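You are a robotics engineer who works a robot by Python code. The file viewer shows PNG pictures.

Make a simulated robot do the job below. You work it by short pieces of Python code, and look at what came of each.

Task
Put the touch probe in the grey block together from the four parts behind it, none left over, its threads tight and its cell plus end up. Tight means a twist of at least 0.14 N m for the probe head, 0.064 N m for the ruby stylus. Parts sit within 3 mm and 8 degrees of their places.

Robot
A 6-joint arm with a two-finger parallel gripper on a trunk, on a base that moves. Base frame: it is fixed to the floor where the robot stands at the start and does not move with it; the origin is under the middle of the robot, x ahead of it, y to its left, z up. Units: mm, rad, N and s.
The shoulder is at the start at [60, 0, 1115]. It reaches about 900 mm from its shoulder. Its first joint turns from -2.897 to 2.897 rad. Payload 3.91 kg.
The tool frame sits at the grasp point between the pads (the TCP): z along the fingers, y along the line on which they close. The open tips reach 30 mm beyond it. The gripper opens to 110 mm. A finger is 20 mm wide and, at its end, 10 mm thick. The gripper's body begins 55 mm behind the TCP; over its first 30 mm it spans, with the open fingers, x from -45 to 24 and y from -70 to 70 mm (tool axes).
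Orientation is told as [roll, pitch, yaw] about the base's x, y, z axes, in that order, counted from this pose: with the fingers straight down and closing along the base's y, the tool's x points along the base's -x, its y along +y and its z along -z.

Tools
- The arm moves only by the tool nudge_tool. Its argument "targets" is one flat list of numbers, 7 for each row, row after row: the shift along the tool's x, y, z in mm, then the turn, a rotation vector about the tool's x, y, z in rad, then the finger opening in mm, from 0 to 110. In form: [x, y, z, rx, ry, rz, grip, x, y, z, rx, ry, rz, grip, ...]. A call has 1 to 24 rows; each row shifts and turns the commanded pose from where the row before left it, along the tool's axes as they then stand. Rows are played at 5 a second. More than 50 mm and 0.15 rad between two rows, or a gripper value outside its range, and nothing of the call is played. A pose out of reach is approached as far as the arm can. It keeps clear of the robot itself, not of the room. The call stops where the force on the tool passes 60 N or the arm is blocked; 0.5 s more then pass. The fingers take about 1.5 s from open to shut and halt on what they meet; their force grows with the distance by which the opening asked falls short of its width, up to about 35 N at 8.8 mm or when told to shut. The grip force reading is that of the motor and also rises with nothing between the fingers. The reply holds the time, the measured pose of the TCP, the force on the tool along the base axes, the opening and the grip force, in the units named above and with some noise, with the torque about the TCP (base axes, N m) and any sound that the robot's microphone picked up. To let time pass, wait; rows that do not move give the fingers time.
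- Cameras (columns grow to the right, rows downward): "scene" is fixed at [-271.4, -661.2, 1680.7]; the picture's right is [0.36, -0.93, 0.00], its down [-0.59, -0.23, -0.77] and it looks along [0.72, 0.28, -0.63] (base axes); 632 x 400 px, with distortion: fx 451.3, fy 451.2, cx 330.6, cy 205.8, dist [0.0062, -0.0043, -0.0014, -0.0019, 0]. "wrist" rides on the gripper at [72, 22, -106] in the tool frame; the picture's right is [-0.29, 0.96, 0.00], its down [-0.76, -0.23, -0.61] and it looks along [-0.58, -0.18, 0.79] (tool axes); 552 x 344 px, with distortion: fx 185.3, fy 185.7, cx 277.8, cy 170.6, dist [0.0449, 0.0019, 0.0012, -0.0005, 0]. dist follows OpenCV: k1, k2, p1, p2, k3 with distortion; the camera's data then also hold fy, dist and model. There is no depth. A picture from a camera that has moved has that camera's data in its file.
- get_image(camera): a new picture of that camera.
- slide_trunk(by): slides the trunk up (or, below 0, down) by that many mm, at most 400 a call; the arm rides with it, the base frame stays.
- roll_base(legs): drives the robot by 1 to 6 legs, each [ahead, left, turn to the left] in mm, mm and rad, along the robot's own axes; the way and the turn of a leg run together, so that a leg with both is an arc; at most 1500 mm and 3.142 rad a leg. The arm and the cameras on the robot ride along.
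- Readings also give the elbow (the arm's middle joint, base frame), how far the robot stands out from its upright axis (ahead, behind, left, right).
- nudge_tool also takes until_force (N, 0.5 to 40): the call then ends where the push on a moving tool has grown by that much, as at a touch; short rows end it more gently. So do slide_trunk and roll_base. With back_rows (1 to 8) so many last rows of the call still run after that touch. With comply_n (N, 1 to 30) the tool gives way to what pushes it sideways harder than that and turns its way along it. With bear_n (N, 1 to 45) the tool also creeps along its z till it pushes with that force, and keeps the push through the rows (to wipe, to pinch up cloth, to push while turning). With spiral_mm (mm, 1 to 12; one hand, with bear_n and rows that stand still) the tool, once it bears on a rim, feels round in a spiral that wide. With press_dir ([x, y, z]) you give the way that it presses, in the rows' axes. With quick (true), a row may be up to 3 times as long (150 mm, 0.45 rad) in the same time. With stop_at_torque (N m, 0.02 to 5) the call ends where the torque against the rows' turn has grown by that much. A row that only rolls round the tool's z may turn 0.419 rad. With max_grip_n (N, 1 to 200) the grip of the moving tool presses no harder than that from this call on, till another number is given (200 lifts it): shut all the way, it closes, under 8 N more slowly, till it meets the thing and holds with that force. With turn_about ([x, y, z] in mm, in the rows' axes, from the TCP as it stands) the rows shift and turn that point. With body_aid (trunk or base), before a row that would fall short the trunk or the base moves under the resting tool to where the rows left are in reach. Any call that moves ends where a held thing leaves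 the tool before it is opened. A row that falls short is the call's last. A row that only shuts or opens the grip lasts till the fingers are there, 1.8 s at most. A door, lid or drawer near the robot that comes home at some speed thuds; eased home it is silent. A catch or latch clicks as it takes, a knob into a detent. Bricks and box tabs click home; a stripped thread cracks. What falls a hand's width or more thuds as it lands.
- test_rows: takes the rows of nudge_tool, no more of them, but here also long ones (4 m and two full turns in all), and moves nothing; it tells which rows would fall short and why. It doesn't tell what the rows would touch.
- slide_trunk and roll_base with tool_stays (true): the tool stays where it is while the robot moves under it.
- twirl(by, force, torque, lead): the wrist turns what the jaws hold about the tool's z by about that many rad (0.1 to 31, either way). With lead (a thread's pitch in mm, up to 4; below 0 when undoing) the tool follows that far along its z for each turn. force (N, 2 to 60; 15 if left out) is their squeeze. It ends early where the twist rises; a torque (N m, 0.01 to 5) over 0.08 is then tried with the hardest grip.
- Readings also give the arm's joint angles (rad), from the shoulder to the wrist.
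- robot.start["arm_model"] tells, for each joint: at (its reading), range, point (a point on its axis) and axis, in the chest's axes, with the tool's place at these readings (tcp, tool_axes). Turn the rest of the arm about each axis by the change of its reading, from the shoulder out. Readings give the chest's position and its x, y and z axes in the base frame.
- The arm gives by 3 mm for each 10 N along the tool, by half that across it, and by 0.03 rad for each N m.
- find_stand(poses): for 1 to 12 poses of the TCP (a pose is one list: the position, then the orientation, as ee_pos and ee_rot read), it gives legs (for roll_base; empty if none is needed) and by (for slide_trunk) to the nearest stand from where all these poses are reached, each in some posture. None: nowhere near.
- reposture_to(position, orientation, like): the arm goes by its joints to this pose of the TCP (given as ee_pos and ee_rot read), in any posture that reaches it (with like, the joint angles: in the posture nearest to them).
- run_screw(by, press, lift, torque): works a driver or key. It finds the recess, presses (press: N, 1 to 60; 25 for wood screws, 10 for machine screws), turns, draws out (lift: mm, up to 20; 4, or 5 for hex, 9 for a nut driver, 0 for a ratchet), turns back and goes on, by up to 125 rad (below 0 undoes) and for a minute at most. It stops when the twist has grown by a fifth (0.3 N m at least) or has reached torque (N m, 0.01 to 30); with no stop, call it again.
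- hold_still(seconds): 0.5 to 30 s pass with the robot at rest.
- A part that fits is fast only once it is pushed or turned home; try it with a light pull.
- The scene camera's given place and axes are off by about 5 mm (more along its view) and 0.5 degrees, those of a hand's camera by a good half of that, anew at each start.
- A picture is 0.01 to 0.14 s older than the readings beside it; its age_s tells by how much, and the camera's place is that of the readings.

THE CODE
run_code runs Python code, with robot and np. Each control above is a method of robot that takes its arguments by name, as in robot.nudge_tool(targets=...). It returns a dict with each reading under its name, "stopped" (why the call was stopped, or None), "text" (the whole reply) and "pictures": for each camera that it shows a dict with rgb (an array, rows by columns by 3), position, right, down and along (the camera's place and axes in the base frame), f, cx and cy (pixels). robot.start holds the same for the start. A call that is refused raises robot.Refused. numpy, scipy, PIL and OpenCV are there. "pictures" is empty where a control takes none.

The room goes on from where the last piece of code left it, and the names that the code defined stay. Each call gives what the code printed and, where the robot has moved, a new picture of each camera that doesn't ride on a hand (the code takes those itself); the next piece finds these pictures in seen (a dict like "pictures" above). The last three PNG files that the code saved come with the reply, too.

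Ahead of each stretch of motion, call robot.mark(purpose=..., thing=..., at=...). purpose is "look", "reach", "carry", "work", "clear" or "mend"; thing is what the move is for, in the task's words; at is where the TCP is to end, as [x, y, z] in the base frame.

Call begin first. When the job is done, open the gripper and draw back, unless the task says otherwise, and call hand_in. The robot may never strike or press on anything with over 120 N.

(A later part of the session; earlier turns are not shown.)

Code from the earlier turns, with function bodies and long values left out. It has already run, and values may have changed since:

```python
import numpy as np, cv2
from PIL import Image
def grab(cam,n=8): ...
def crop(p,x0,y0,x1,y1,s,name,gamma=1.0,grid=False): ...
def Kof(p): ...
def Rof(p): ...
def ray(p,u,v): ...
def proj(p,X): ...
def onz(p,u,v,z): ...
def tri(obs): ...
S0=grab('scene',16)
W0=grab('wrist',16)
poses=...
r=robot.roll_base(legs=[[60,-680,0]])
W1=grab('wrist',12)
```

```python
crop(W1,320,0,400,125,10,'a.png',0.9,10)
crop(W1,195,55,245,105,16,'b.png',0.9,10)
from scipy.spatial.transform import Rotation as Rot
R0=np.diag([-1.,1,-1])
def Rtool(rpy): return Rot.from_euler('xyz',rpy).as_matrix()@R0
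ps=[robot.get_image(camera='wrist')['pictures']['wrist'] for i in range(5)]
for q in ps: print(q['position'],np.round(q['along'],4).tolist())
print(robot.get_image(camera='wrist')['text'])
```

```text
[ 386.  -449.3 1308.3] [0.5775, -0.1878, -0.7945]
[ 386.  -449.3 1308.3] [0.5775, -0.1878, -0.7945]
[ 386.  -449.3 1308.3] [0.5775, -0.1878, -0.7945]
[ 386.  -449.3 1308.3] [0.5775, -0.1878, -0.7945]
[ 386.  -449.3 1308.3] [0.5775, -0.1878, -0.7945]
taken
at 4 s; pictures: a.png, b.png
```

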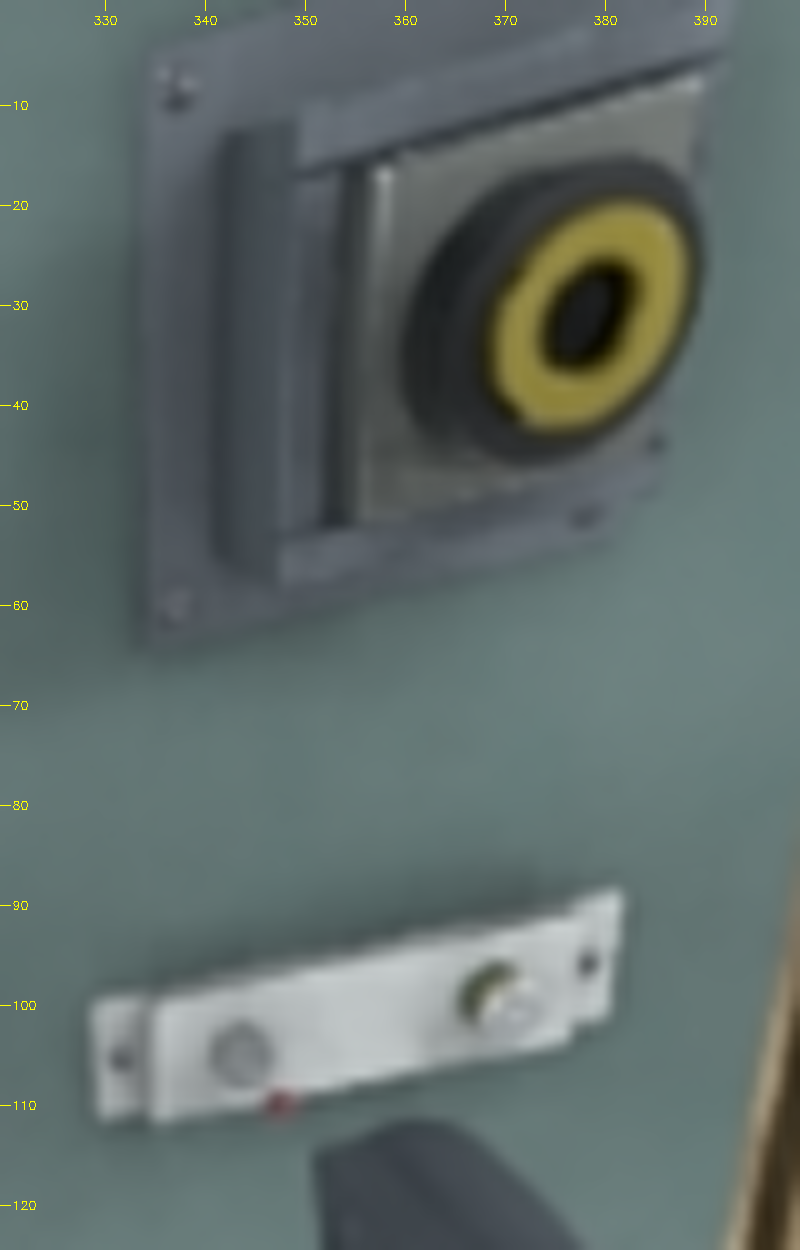

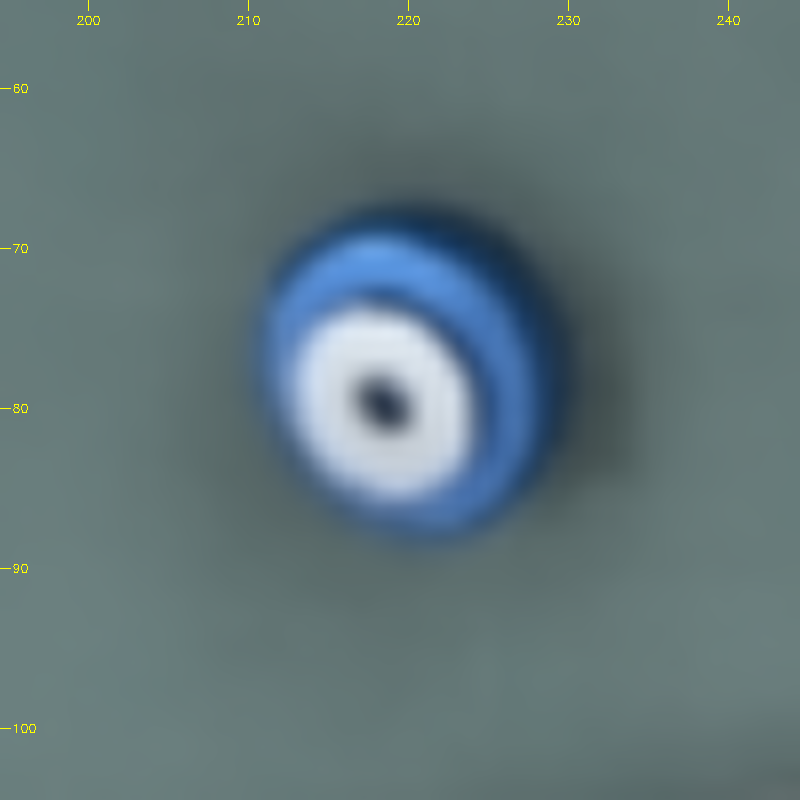

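```python
print('body top',tri([(W1,378.3,31.0),(W0,79.2,161.6)]))
print('ruby',tri([(W1,347.4,110),(W0,120.9,191.5)]))
print('stylus base',tri([(W1,343.5,105),(W0,128.6,183.6)]))
print('cell top',tri([(W1,370.4,100.5),(W0,144.6,182)]))
print('head top',tri([(W1,218.4,79.8),(W0,1.5,171.2)]))
print('screw rack',tri([(W1,378.3,95.8),(W0,155.5,177.6)]))
print('plate screw',tri([(W1,337,8.2),(W0,81.5,131)]))
print('hole',tri([(W1,287.7,150.7),(W0,105,211)]))
print('hole',tri([(W1,221,161.6),(W0,50.7,218.7)]))
import json
print({k:v for k,v in r.items() if k not in('pictures','text')})
```

```text
body top (array([ 446.1, -294.7,  917.5]), [0.11555662484419806, 0.11555662484413383])
ruby (array([ 582.6, -341.5,  872.7]), [0.2839844951069174, 0.2839844951071203])
stylus base (array([ 582.4, -340.8,  836.8]), [0.7936081360842265, 0.7936081360840505])
cell top (array([ 588.3, -280.7,  843.9]), [1.525281170697861, 1.5252811706980112])
head top (array([ 434.7, -604.6,  851.9]), [0.2652247091616294, 0.265224709161509])
screw rack (array([ 591.9, -255.4,  825.2]), [0.6316306920756153, 0.6316306920753527])
plate screw (array([ 398.6, -332.7,  821.4]), [0.014297322958311138, 0.01429732295833135])
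hole (array([ 664.4, -509.6,  840.4]), [0.7023259276860049, 0.7023259276860238])
hole (array([ 640.4, -714.9,  839. ]), [0.048487816125558726, 0.048487816125785])
{'stopped': None, 't': 3.9, 'ee_pos': [458.1, -474.2, 1202.7], 'ee_rot': [-0.003, 0.0, -0.019], 'force': [-0.5, 0.4, 0.6], 'ft_torque': [-0.01, -0.07, 0.04], 'width': 109.9, 'finger_force': 0.1, 'joint angles': [-0.583, 0.29, 0.0, 1.382, 0.0, 1.47, 0.583], 'elbow': [178.4, -651.8, 1474.6], 'trunk travel left (down, up)': [-555.0, 35.0], 'robot x, y, heading': [55.1, -692.3, -0.02], 'stands out': [453.0, 296.0, 296.0, 296.0], 'chest position': [54.8, -689.2, 1113.7], 'chest axes': [[0.9998, -0.0179, -0.0003], [0.0179, 0.9998, -0.0011], [0.0004, 0.0011, 1.0]]}
at 4 s; pictures: none, as the robot has not moved
```

```python
from scipy.interpolate import PchipInterpolator, CubicSpline
from scipy.spatial.transform import Slerp
class St: pass
C=St(); C.p=np.array(r['ee_pos'],float); C.R=Rtool(r['ee_rot']); C.g=110.; C.last=r
LOG=[]
def show(r):
    print({k:r.get(k) for k in ['stopped','t','ee_pos','ee_rot','force','ft_torque','width','finger_force','joint angles']})
    ex=[l for l in r['text'].split('\n') if l.split(':')[0] not in ('t','ee_pos','ee_rot','force','ft_torque','width','finger_force','joint angles','elbow','trunk travel left (down, up)','robot x, y, heading','stands out','chest position','chest axes')]
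    if ex: print('  >>',ex)
def sync(r=None):
    r=r or C.last
    C.p=np.array(r['ee_pos'],float); C.R=Rtool(r['ee_rot'])
def torows(Ps,Rs,Gs):
    rows=[];p=C.p.copy();R=C.R.copy()
    for P,Q,g in zip(Ps,Rs,Gs):
        rows.append(list(R.T@(P-p))+list(Rot.from_matrix(R.T@Q).as_rotvec())+[float(g)]); p=P;R=Q
    return np.array(rows)
def plan(pts,yaw=None,g=None,step=42,astep=0.13,n=None,rpy=None,gwin=(0,1),rwin=(0,1)):
    pts=[C.p]+[np.array(q,float) for q in pts]
    pts=np.array(pts); d=np.r_[0,np.cumsum(np.maximum(np.linalg.norm(np.diff(pts,axis=0),axis=1),1e-6))]
    if len(pts)>2:
        f=PchipInterpolator(d,pts); uu=np.linspace(0,d[-1],400); PP=f(uu)
    else: PP=pts[0]+np.linspace(0,1,400)[:,None]*(pts[1]-pts[0])
    s=np.r_[0,np.cumsum(np.linalg.norm(np.diff(PP,axis=0),axis=1)+1e-9)]; L=s[-1]
    R1=C.R if (yaw is None and rpy is None) else Rtool(rpy if rpy is not None else [0,0,yaw])
    rv=Rot.from_matrix(C.R.T@R1).as_rotvec()
    if yaw is not None:
        y0=Rot.from_matrix(C.R@R0).as_euler('xyz')[2]
    g1=C.g if g is None else g
    def prof(n):
        v=np.minimum(1,np.minimum(np.arange(1,n+1),np.arange(n,0,-1))/2.5); return np.cumsum(v)/v.sum()
    def win(u,w): return np.clip((u-w[0])/(w[1]-w[0]),0,1)
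    if n is None:
        n=1
        while True:
            u=prof(n); 
            if np.max(np.diff(np.r_[0,u]))*L<=step and np.max(np.diff(np.r_[0,win(u,rwin)]))*np.linalg.norm(rv)<=astep: break
            n+=1
    u=prof(n)
    Ps=[np.array([np.interp(x*L,s,PP[:,k]) for k in range(3)]) for x in u]
    Rs=[C.R@Rot.from_rotvec(rv*x).as_matrix() for x in win(u,rwin)]
    Gs=[C.g+(g1-C.g)*x for x in win(u,gwin)]
    return Ps,Rs,Gs
def play(Ps,Rs,Gs,still=0,**kw):
    Ps=list(Ps)+[Ps[-1]]*still;Rs=list(Rs)+[Rs[-1]]*still;Gs=list(Gs)+[Gs[-1]]*still
    rows=torows(Ps,Rs,Gs); assert len(rows)<=24,len(rows)
    r=robot.nudge_tool(targets=[float(x) for x in rows.ravel()],**kw)
    C.p=Ps[-1].copy();C.R=Rs[-1].copy();C.g=Gs[-1];C.last=r;LOG.append(r)
    show(r); print('  cmd',np.round(C.p,2).tolist(),'meas-cmd',np.round(np.array(r['ee_pos'])-C.p,2).tolist(),'rot err',np.round(Rot.from_matrix(Rtool(r['ee_rot'])@C.R.T).as_rotvec(),4).tolist())
    return r
def go(pts,still=0,kw={},**k): return play(*plan(pts,**k),still=still,**kw)
V={'W0':W0,'W1':W1}
def look(name,n=12):
    p=grab('wrist',n); p['r']={k:v for k,v in C.last.items() if k!='pictures'}; V[name]=p; return p
robot.mark(purpose='reach',thing='cell',at=[500,-325,1010])
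r=go([[500,-325,1010]],yaw=0.15,g=70)
W2=look('W2'); crop(W2,0,0,552,344,3,'a.png',0.8,20)
```

```text
{'stopped': None, 't': 6.5, 'ee_pos': [497.2, -327.2, 1012.0], 'ee_rot': [0.0, 0.004, 0.151], 'force': [0.7, 0.7, 0.3], 'ft_torque': [0.01, -0.02, -0.03], 'width': 69.5, 'finger_force': 0.0, 'joint angles': [-0.777, 0.798, 0.0, 1.225, 0.003, 1.121, 0.607]}
  >> ["joints allow a turn about the tool's z of: [2.269, -3.491]"]
  cmd [500.0, -325.0, 1010.0] meas-cmd [-2.8, -2.2, 2.0] rot err [-0.0006, 0.004, 0.001]
at 7 s; pictures: scene, a.png
```

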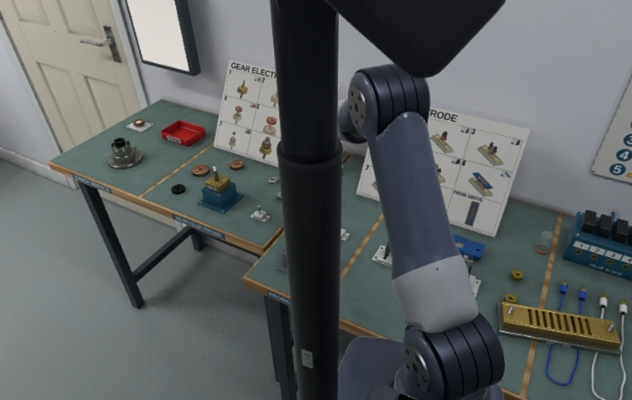

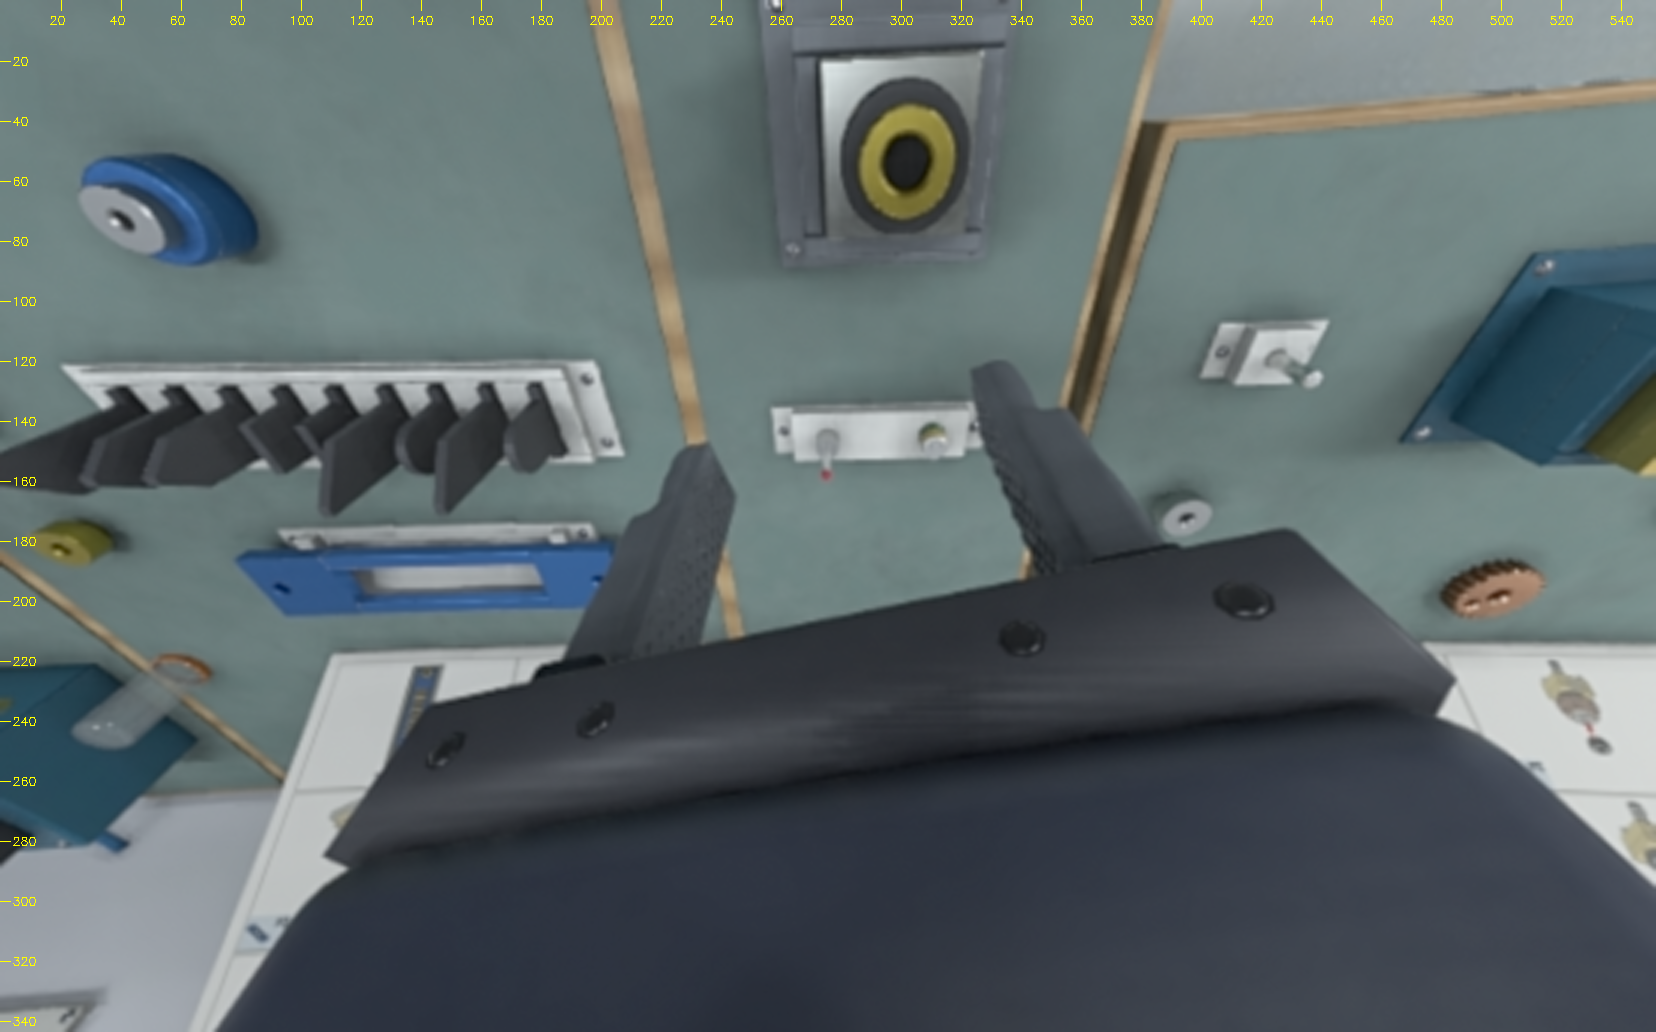

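```python
np.set_printoptions(precision=2,suppress=True)
def campose(p): return np.array(p['position'],float),Rof(p).T
def handeye(p,r):
    R=Rtool(r['ee_rot']); o,Rc=campose(p); return R.T@(o-np.array(r['ee_pos'])),R.T@Rc
for p,rr in [(W0,robot.start),(W1,V['W1'].get('r',None) or {'ee_pos':[458.1,-474.2,1202.7],'ee_rot':[-0.003,0,-0.019]}),(W2,W2['r'])]:
    t,Rc=handeye(p,rr); print(t,np.round(Rc.T,4).tolist())
q=robot.get_image(camera='wrist')['pictures']['wrist']; print(q['position'],W2['position'],q['age_s'])
crop(W2,250,0,350,100,12,'a.png',0.8,10)
crop(W2,250,125,335,170,16,'b.png',1.2,10)
crop(W2,10,200,90,260,14,'c.png',1.0,10)
```

```text
[  73.23   22.02 -105.45] [[-0.2884, 0.9575, -0.0015], [-0.7608, -0.2301, -0.6068], [-0.5814, -0.1738, 0.7949]]
[  72.56   23.21 -105.67] [[-0.2907, 0.9568, -0.0025], [-0.7603, -0.2325, -0.6065], [-0.5809, -0.1744, 0.7951]]
[  72.55   23.21 -105.91] [[-0.2907, 0.9568, 0.0004], [-0.7598, -0.2306, -0.6078], [-0.5815, -0.177, 0.7941]]
[ 422.4 -315.1 1118.2] [ 422.4 -315.1 1118.2] 0.045
at 7 s; pictures: a.png, b.png, c.png
```

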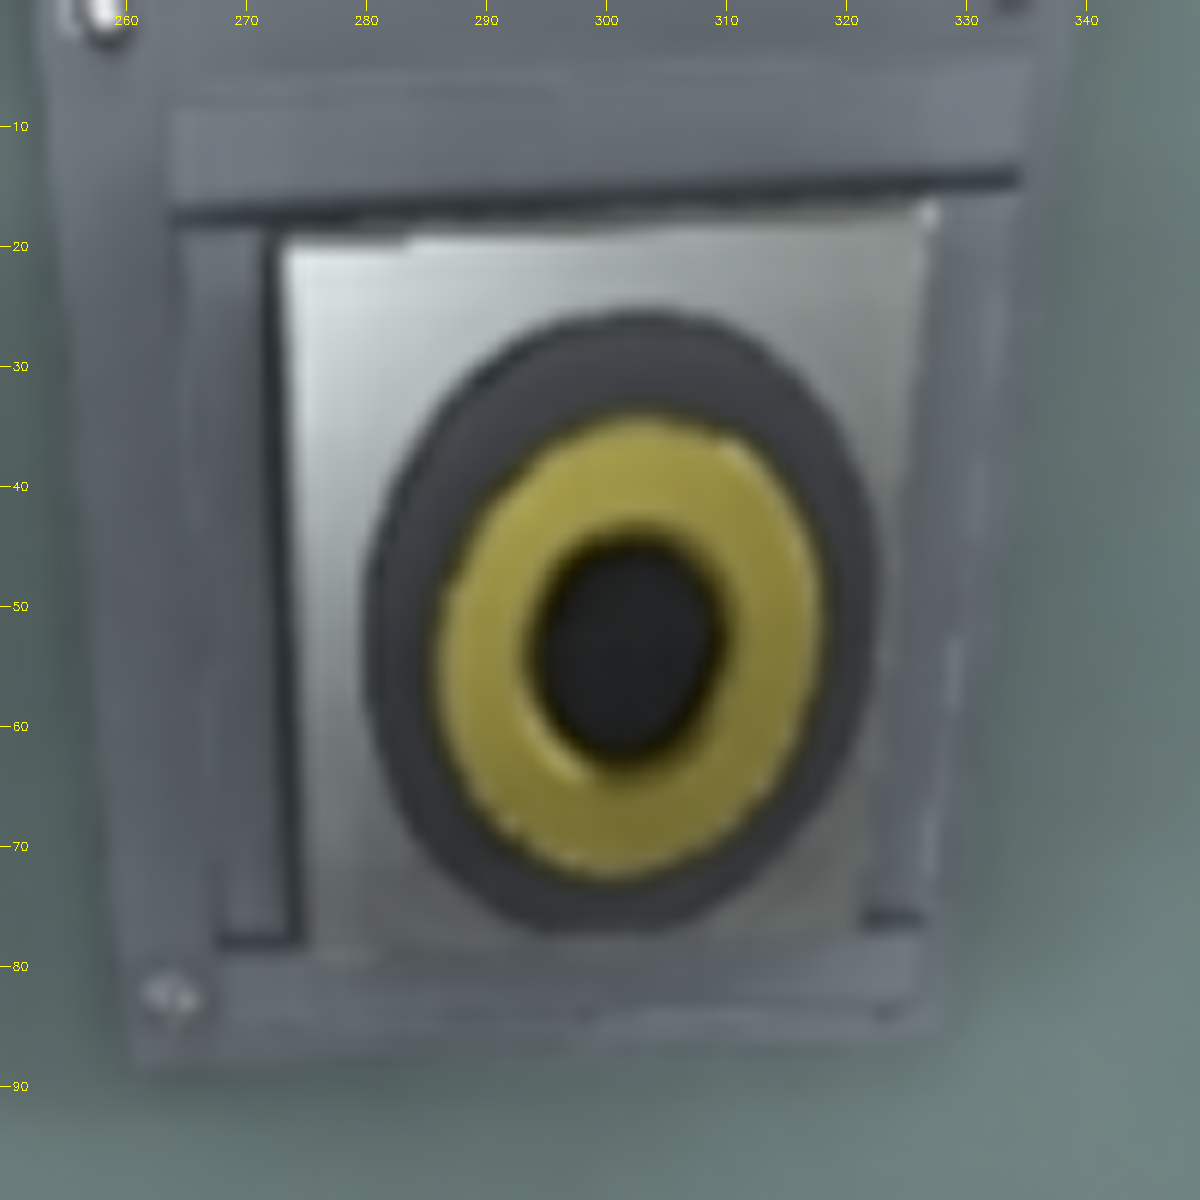

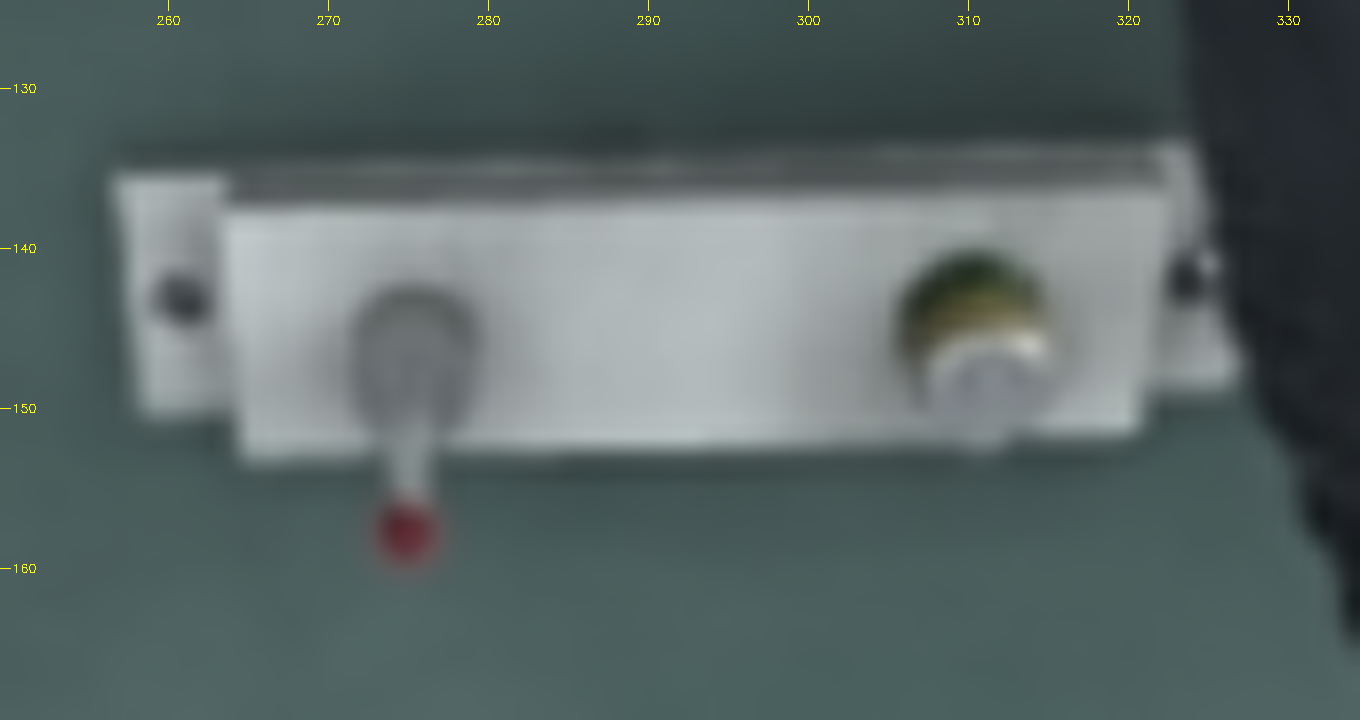

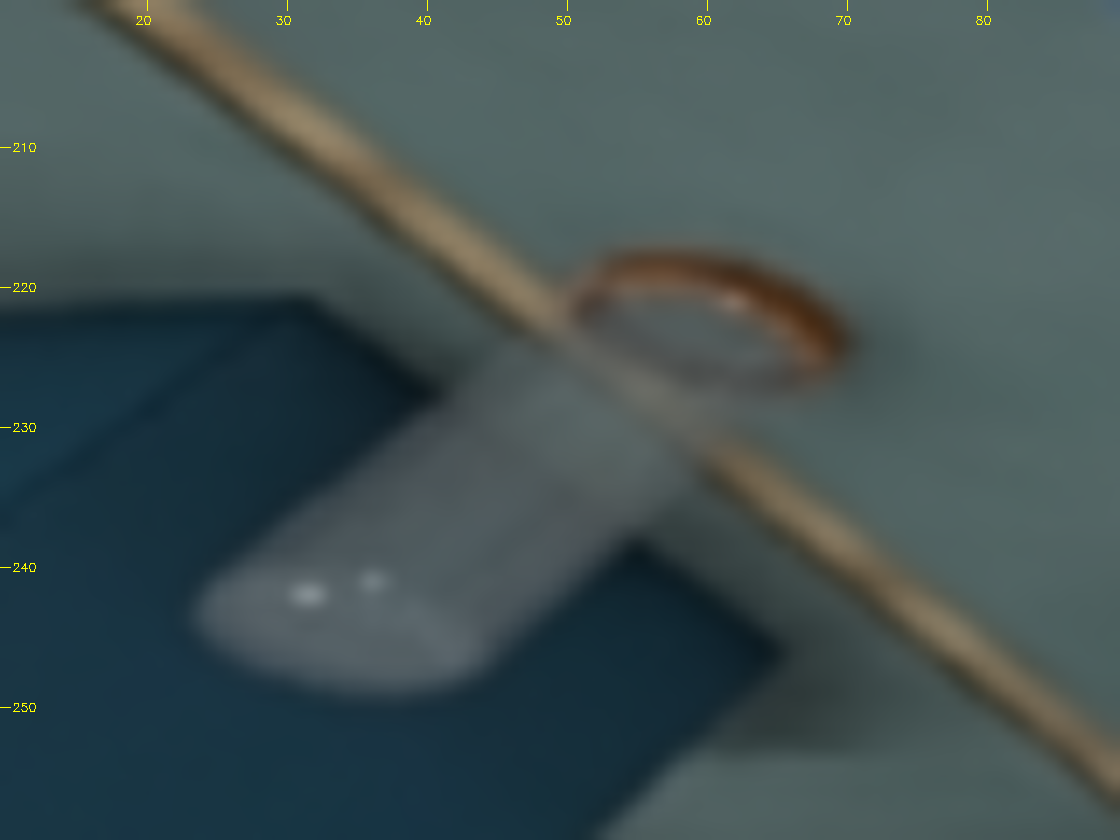

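```python
print('body top',tri([(W1,378.3,31.0),(W0,79.2,161.6),(W2,301.8,53.7)]))
print('ruby',tri([(W1,347.4,110),(W0,120.9,191.5),(W2,275,157.6)]))
print('cell top',tri([(W1,370.4,100.5),(W0,144.6,182),(W2,311.2,149)]))
print('head top',tri([(W1,218.4,79.8),(W0,1.5,171.2),(W2,40,73.3)]))
print('screw rack',tri([(W1,378.3,95.8),(W0,155.5,177.6),(W2,323.8,142)]))
print('screw rack2',tri([(W1,331.6,105.5),(W2,261,143.2)]))
print('cap ring',tri([(W0,44,235.5),(W2,60.2,222.8),(S0,541,249)]))
print('cap top',tri([(W2,34.5,244),(S0,546.7,234)]))
for z in (826,830,834): print(z,[onz(W2,*uv,z) for uv in [(263.5,137.5),(322.5,136),(320.7,151.7),(264.4,153.3)]])
```

```text
body top (array([ 445.57, -295.47,  917.3 ]), [0.914118620457053, 0.8173657651682011, 1.5495603398678546])
ruby (array([ 582.28, -342.19,  872.17]), [1.0681180301906439, 0.2767346747626125, 1.3019637005250804])
cell top (array([ 589.07, -281.46,  844.07]), [1.1980530396642761, 2.281060738463431, 1.831566945807033])
head top (array([ 433.98, -604.67,  853.99]), [0.7689905728592277, 2.0253053946595263, 2.661213175402802])
screw rack (array([ 592.08, -256.29,  824.51]), [1.371897195335171, 0.47152336141403345, 1.2656840043597253])
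screw rack2 (array([ 577.78, -367.71,  827.25]), [1.1228728527727772, 1.1228728527729028])
cap ring (array([ 725.54, -874.99,  824.28]), [4.124231302091623, 3.451379919623785, 5.86348541448484])
cap top (array([ 723.27, -873.19,  881.55]), [4.825010120230704, 4.825010120230514])
826 [array([ 566.88, -361.68,  826.  ]), array([ 578.74, -260.14,  826.  ]), array([ 610.14, -263.31,  826.  ]), array([ 598.76, -366.16,  826.  ])]
830 [array([ 564.9 , -361.04,  830.  ]), array([ 576.6, -260.9,  830. ]), array([ 607.57, -264.02,  830.  ]), array([ 596.34, -365.46,  830.  ])]
834 [array([ 562.92, -360.4 ,  834.  ]), array([ 574.46, -261.65,  834.  ]), array([ 605.  , -264.73,  834.  ]), array([ 593.93, -364.77,  834.  ])]
at 7 s; pictures: none, as the robot has not moved
```

```python
robot.mark(purpose='reach',thing='cell',at=[589,-282,896])
off=np.array([2.5,2,-1.5])
r=go([[560,-292,965],np.array([589,-282,896])+off],yaw=0.6,g=34,step=36)
W3=look('W3'); crop(W3,0,0,552,344,3,'a.png',0.8,20)
crop(W3,220,70,340,190,10,'b.png',1.0,10)
print(handeye(W3,r)[0])
```

```text
{'stopped': None, 't': 8.3, 'ee_pos': [591.2, -283.1, 895.7], 'ee_rot': [-0.001, -0.001, 0.6], 'force': [-0.4, -0.6, -0.9], 'ft_torque': [-0.04, 0.02, 0.03], 'width': 34.1, 'finger_force': 0.1, 'joint angles': [-0.73, 1.227, 0.0, 0.763, 0.0, 1.15, 0.11]}
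  >> ["joints allow a turn about the tool's z of: [2.793, -2.967]"]
  cmd [591.5, -280.0, 894.5] meas-cmd [-0.3, -3.1, 1.2] rot err [-0.0003, -0.0014, -0.0]
[  71.77   24.83 -105.6 ]
at 8 s; pictures: scene, a.png, b.png
```

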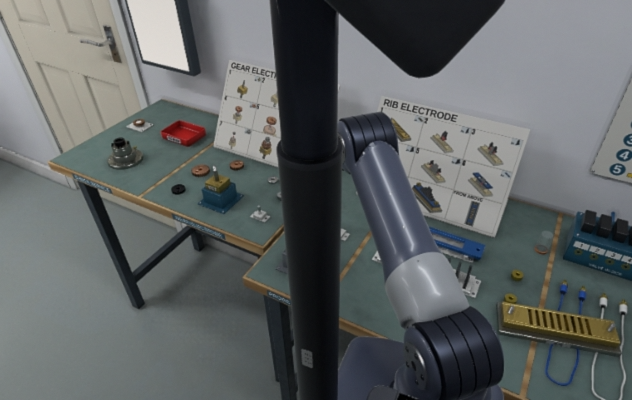

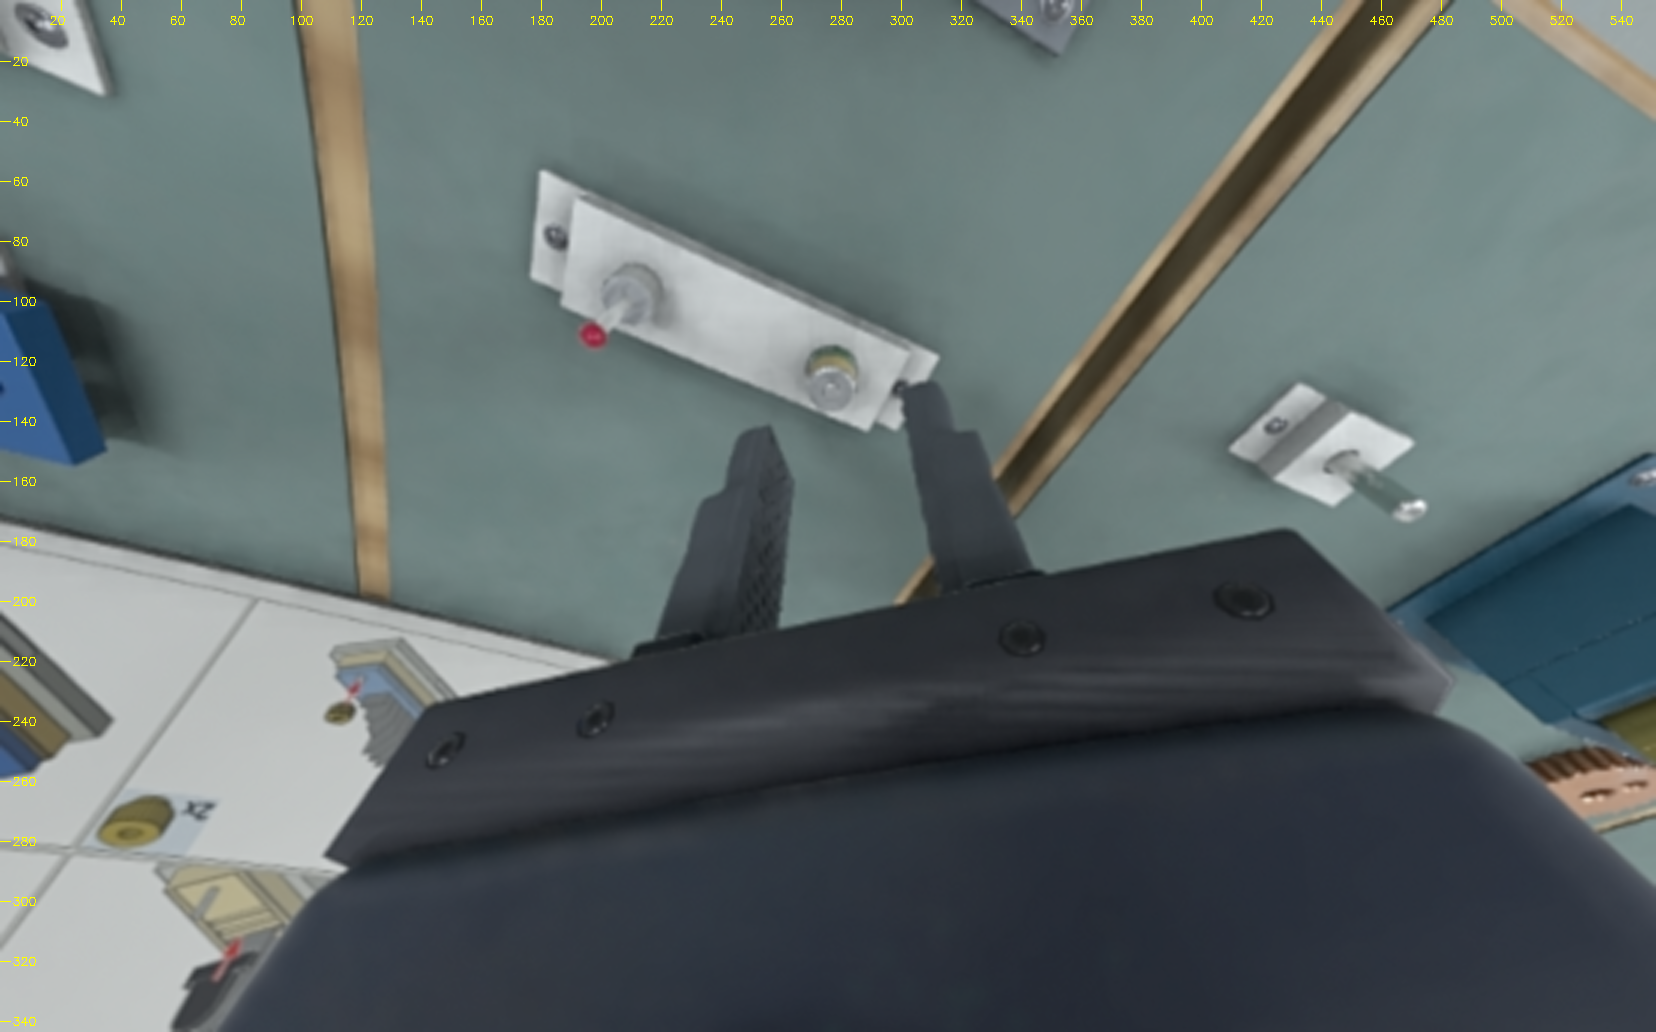

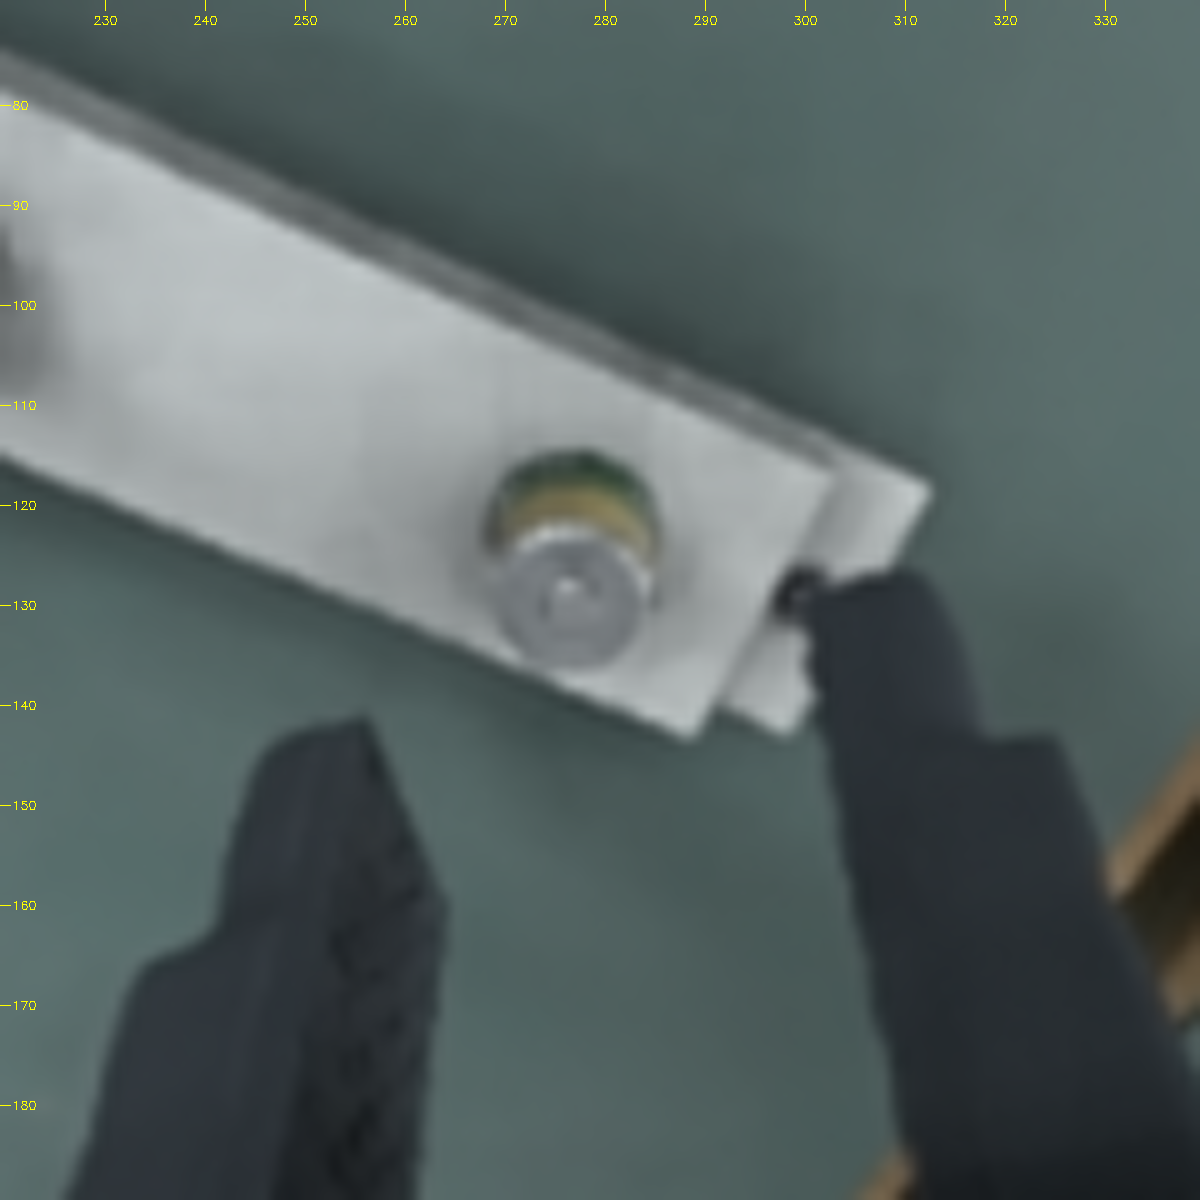

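```python
az=np.arctan2(22,72); ti=np.arccos(0.7947)
al=np.array([-np.sin(ti)*np.cos(az),-np.sin(ti)*np.sin(az),np.cos(ti)]); ri=np.array([-np.sin(az),np.cos(az),0]); dn=np.cross(al,ri)
RcN=np.array([ri,dn,al]).T; tN=np.array([72.,22,-106])
def handpose(p):
    o,Rc=campose(p); R=Rc@RcN.T; return o-R@tN,R
for n in ['W0','W1','W2','W3']:
    P,R=handpose(V[n]); print(n,P,np.round(Rot.from_matrix(R@R0).as_euler('xyz'),4).tolist())
crop(W3,165,45,235,125,14,'a.png',1.0,10)
crop(W3,400,115,490,185,14,'b.png',1.0,10)
crop(W2,390,95,490,185,12,'c.png',1.0,10)
```

```text
W0 [ 399.98  225.08 1202.63] [0.0006, 0.0008, 0.003]
W1 [ 457.62 -472.6  1202.32] [-0.0005, -0.0002, -0.0174]
W2 [ 496.59 -326.03 1011.99] [-0.0007, 0.0031, 0.1526]
W3 [ 589.75 -280.22  895.35] [0.0007, -0.0023, 0.6026]
at 8 s; pictures: a.png, b.png, c.png
```

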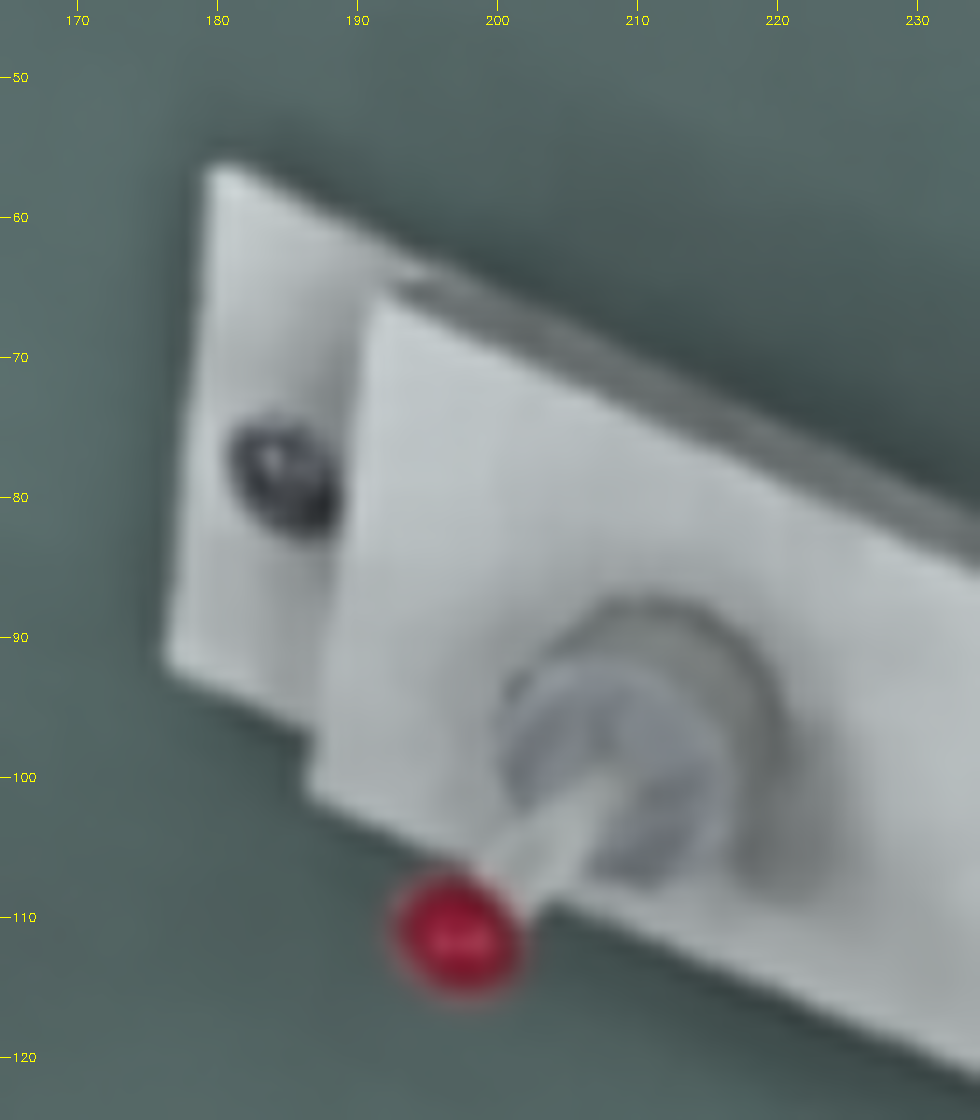

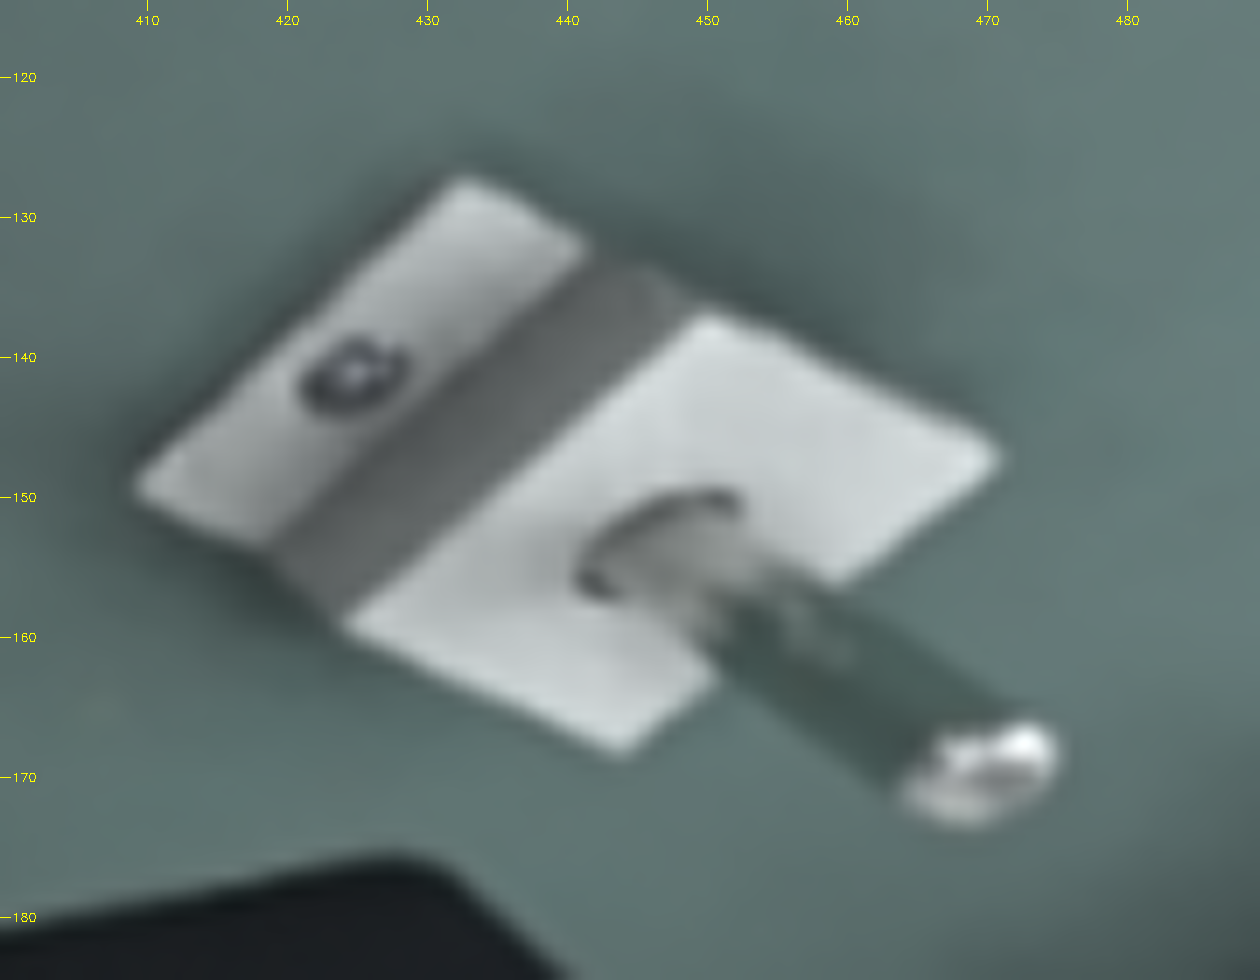

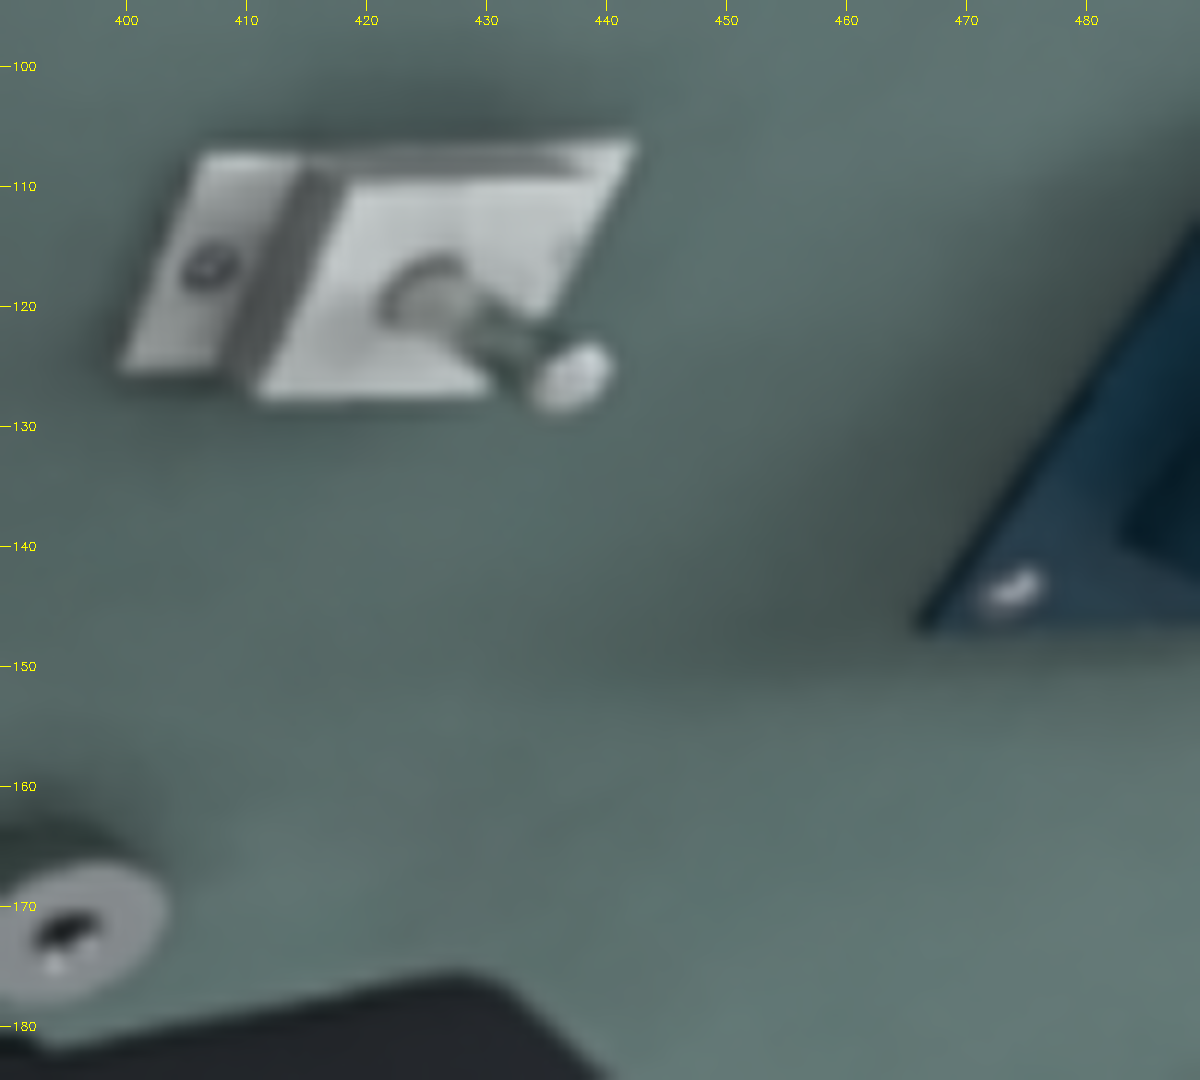

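```python
def tile(items,name,gamma=0.7,s=14,grid=5):
    ims=[crop(p,x0,y0,x1,y1,s,'tmp_.jpg',gamma,grid) for p,x0,y0,x1,y1 in items]
    return ims
def toolproj(X,t=None,Rc=None):
    t=tN if t is None else t; Rc=RcN if Rc is None else Rc
    Y=(np.atleast_2d(np.array(X,float))-t)@Rc
    return cv2.projectPoints(Y,np.zeros(3),np.zeros(3),Kof(W3),np.array(W3['dist'],float))[0][:,0]
for w in (109.9,69.5,34.1):
    print(w,toolproj([[10,-w/2,30],[-10,-w/2,30],[10,w/2,30],[-10,w/2,30]]).tolist())
ims=tile([(W0,195,145,235,190),(W2,215,140,255,185),(W3,235,130,275,175),(W0,340,105,380,150),(W2,312,112,352,157),(W3,290,118,330,163)],'')
Image.fromarray(np.vstack([np.hstack(ims[:3]),np.hstack(ims[3:])])).save('a.png')
```

```text
109.9 [[212.20702245916982, 149.82421825729676], [223.25719435148673, 168.01867056796883], [344.91812757381376, 112.24090267585598], [346.86418929018146, 135.84108750998178]]
69.5 [[234.1840564559434, 143.71880691177813], [243.8534845481233, 162.6932363758867], [317.57443923678443, 120.12484237028559], [321.58935603098854, 142.46312768026928]]
34.1 [[254.15689553806453, 138.12976385740637], [262.54097256845733, 157.8488804761455], [294.94177532792315, 126.59570507471693], [300.5762671311097, 147.95203916122668]]
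at 8 s; pictures: a.png
```

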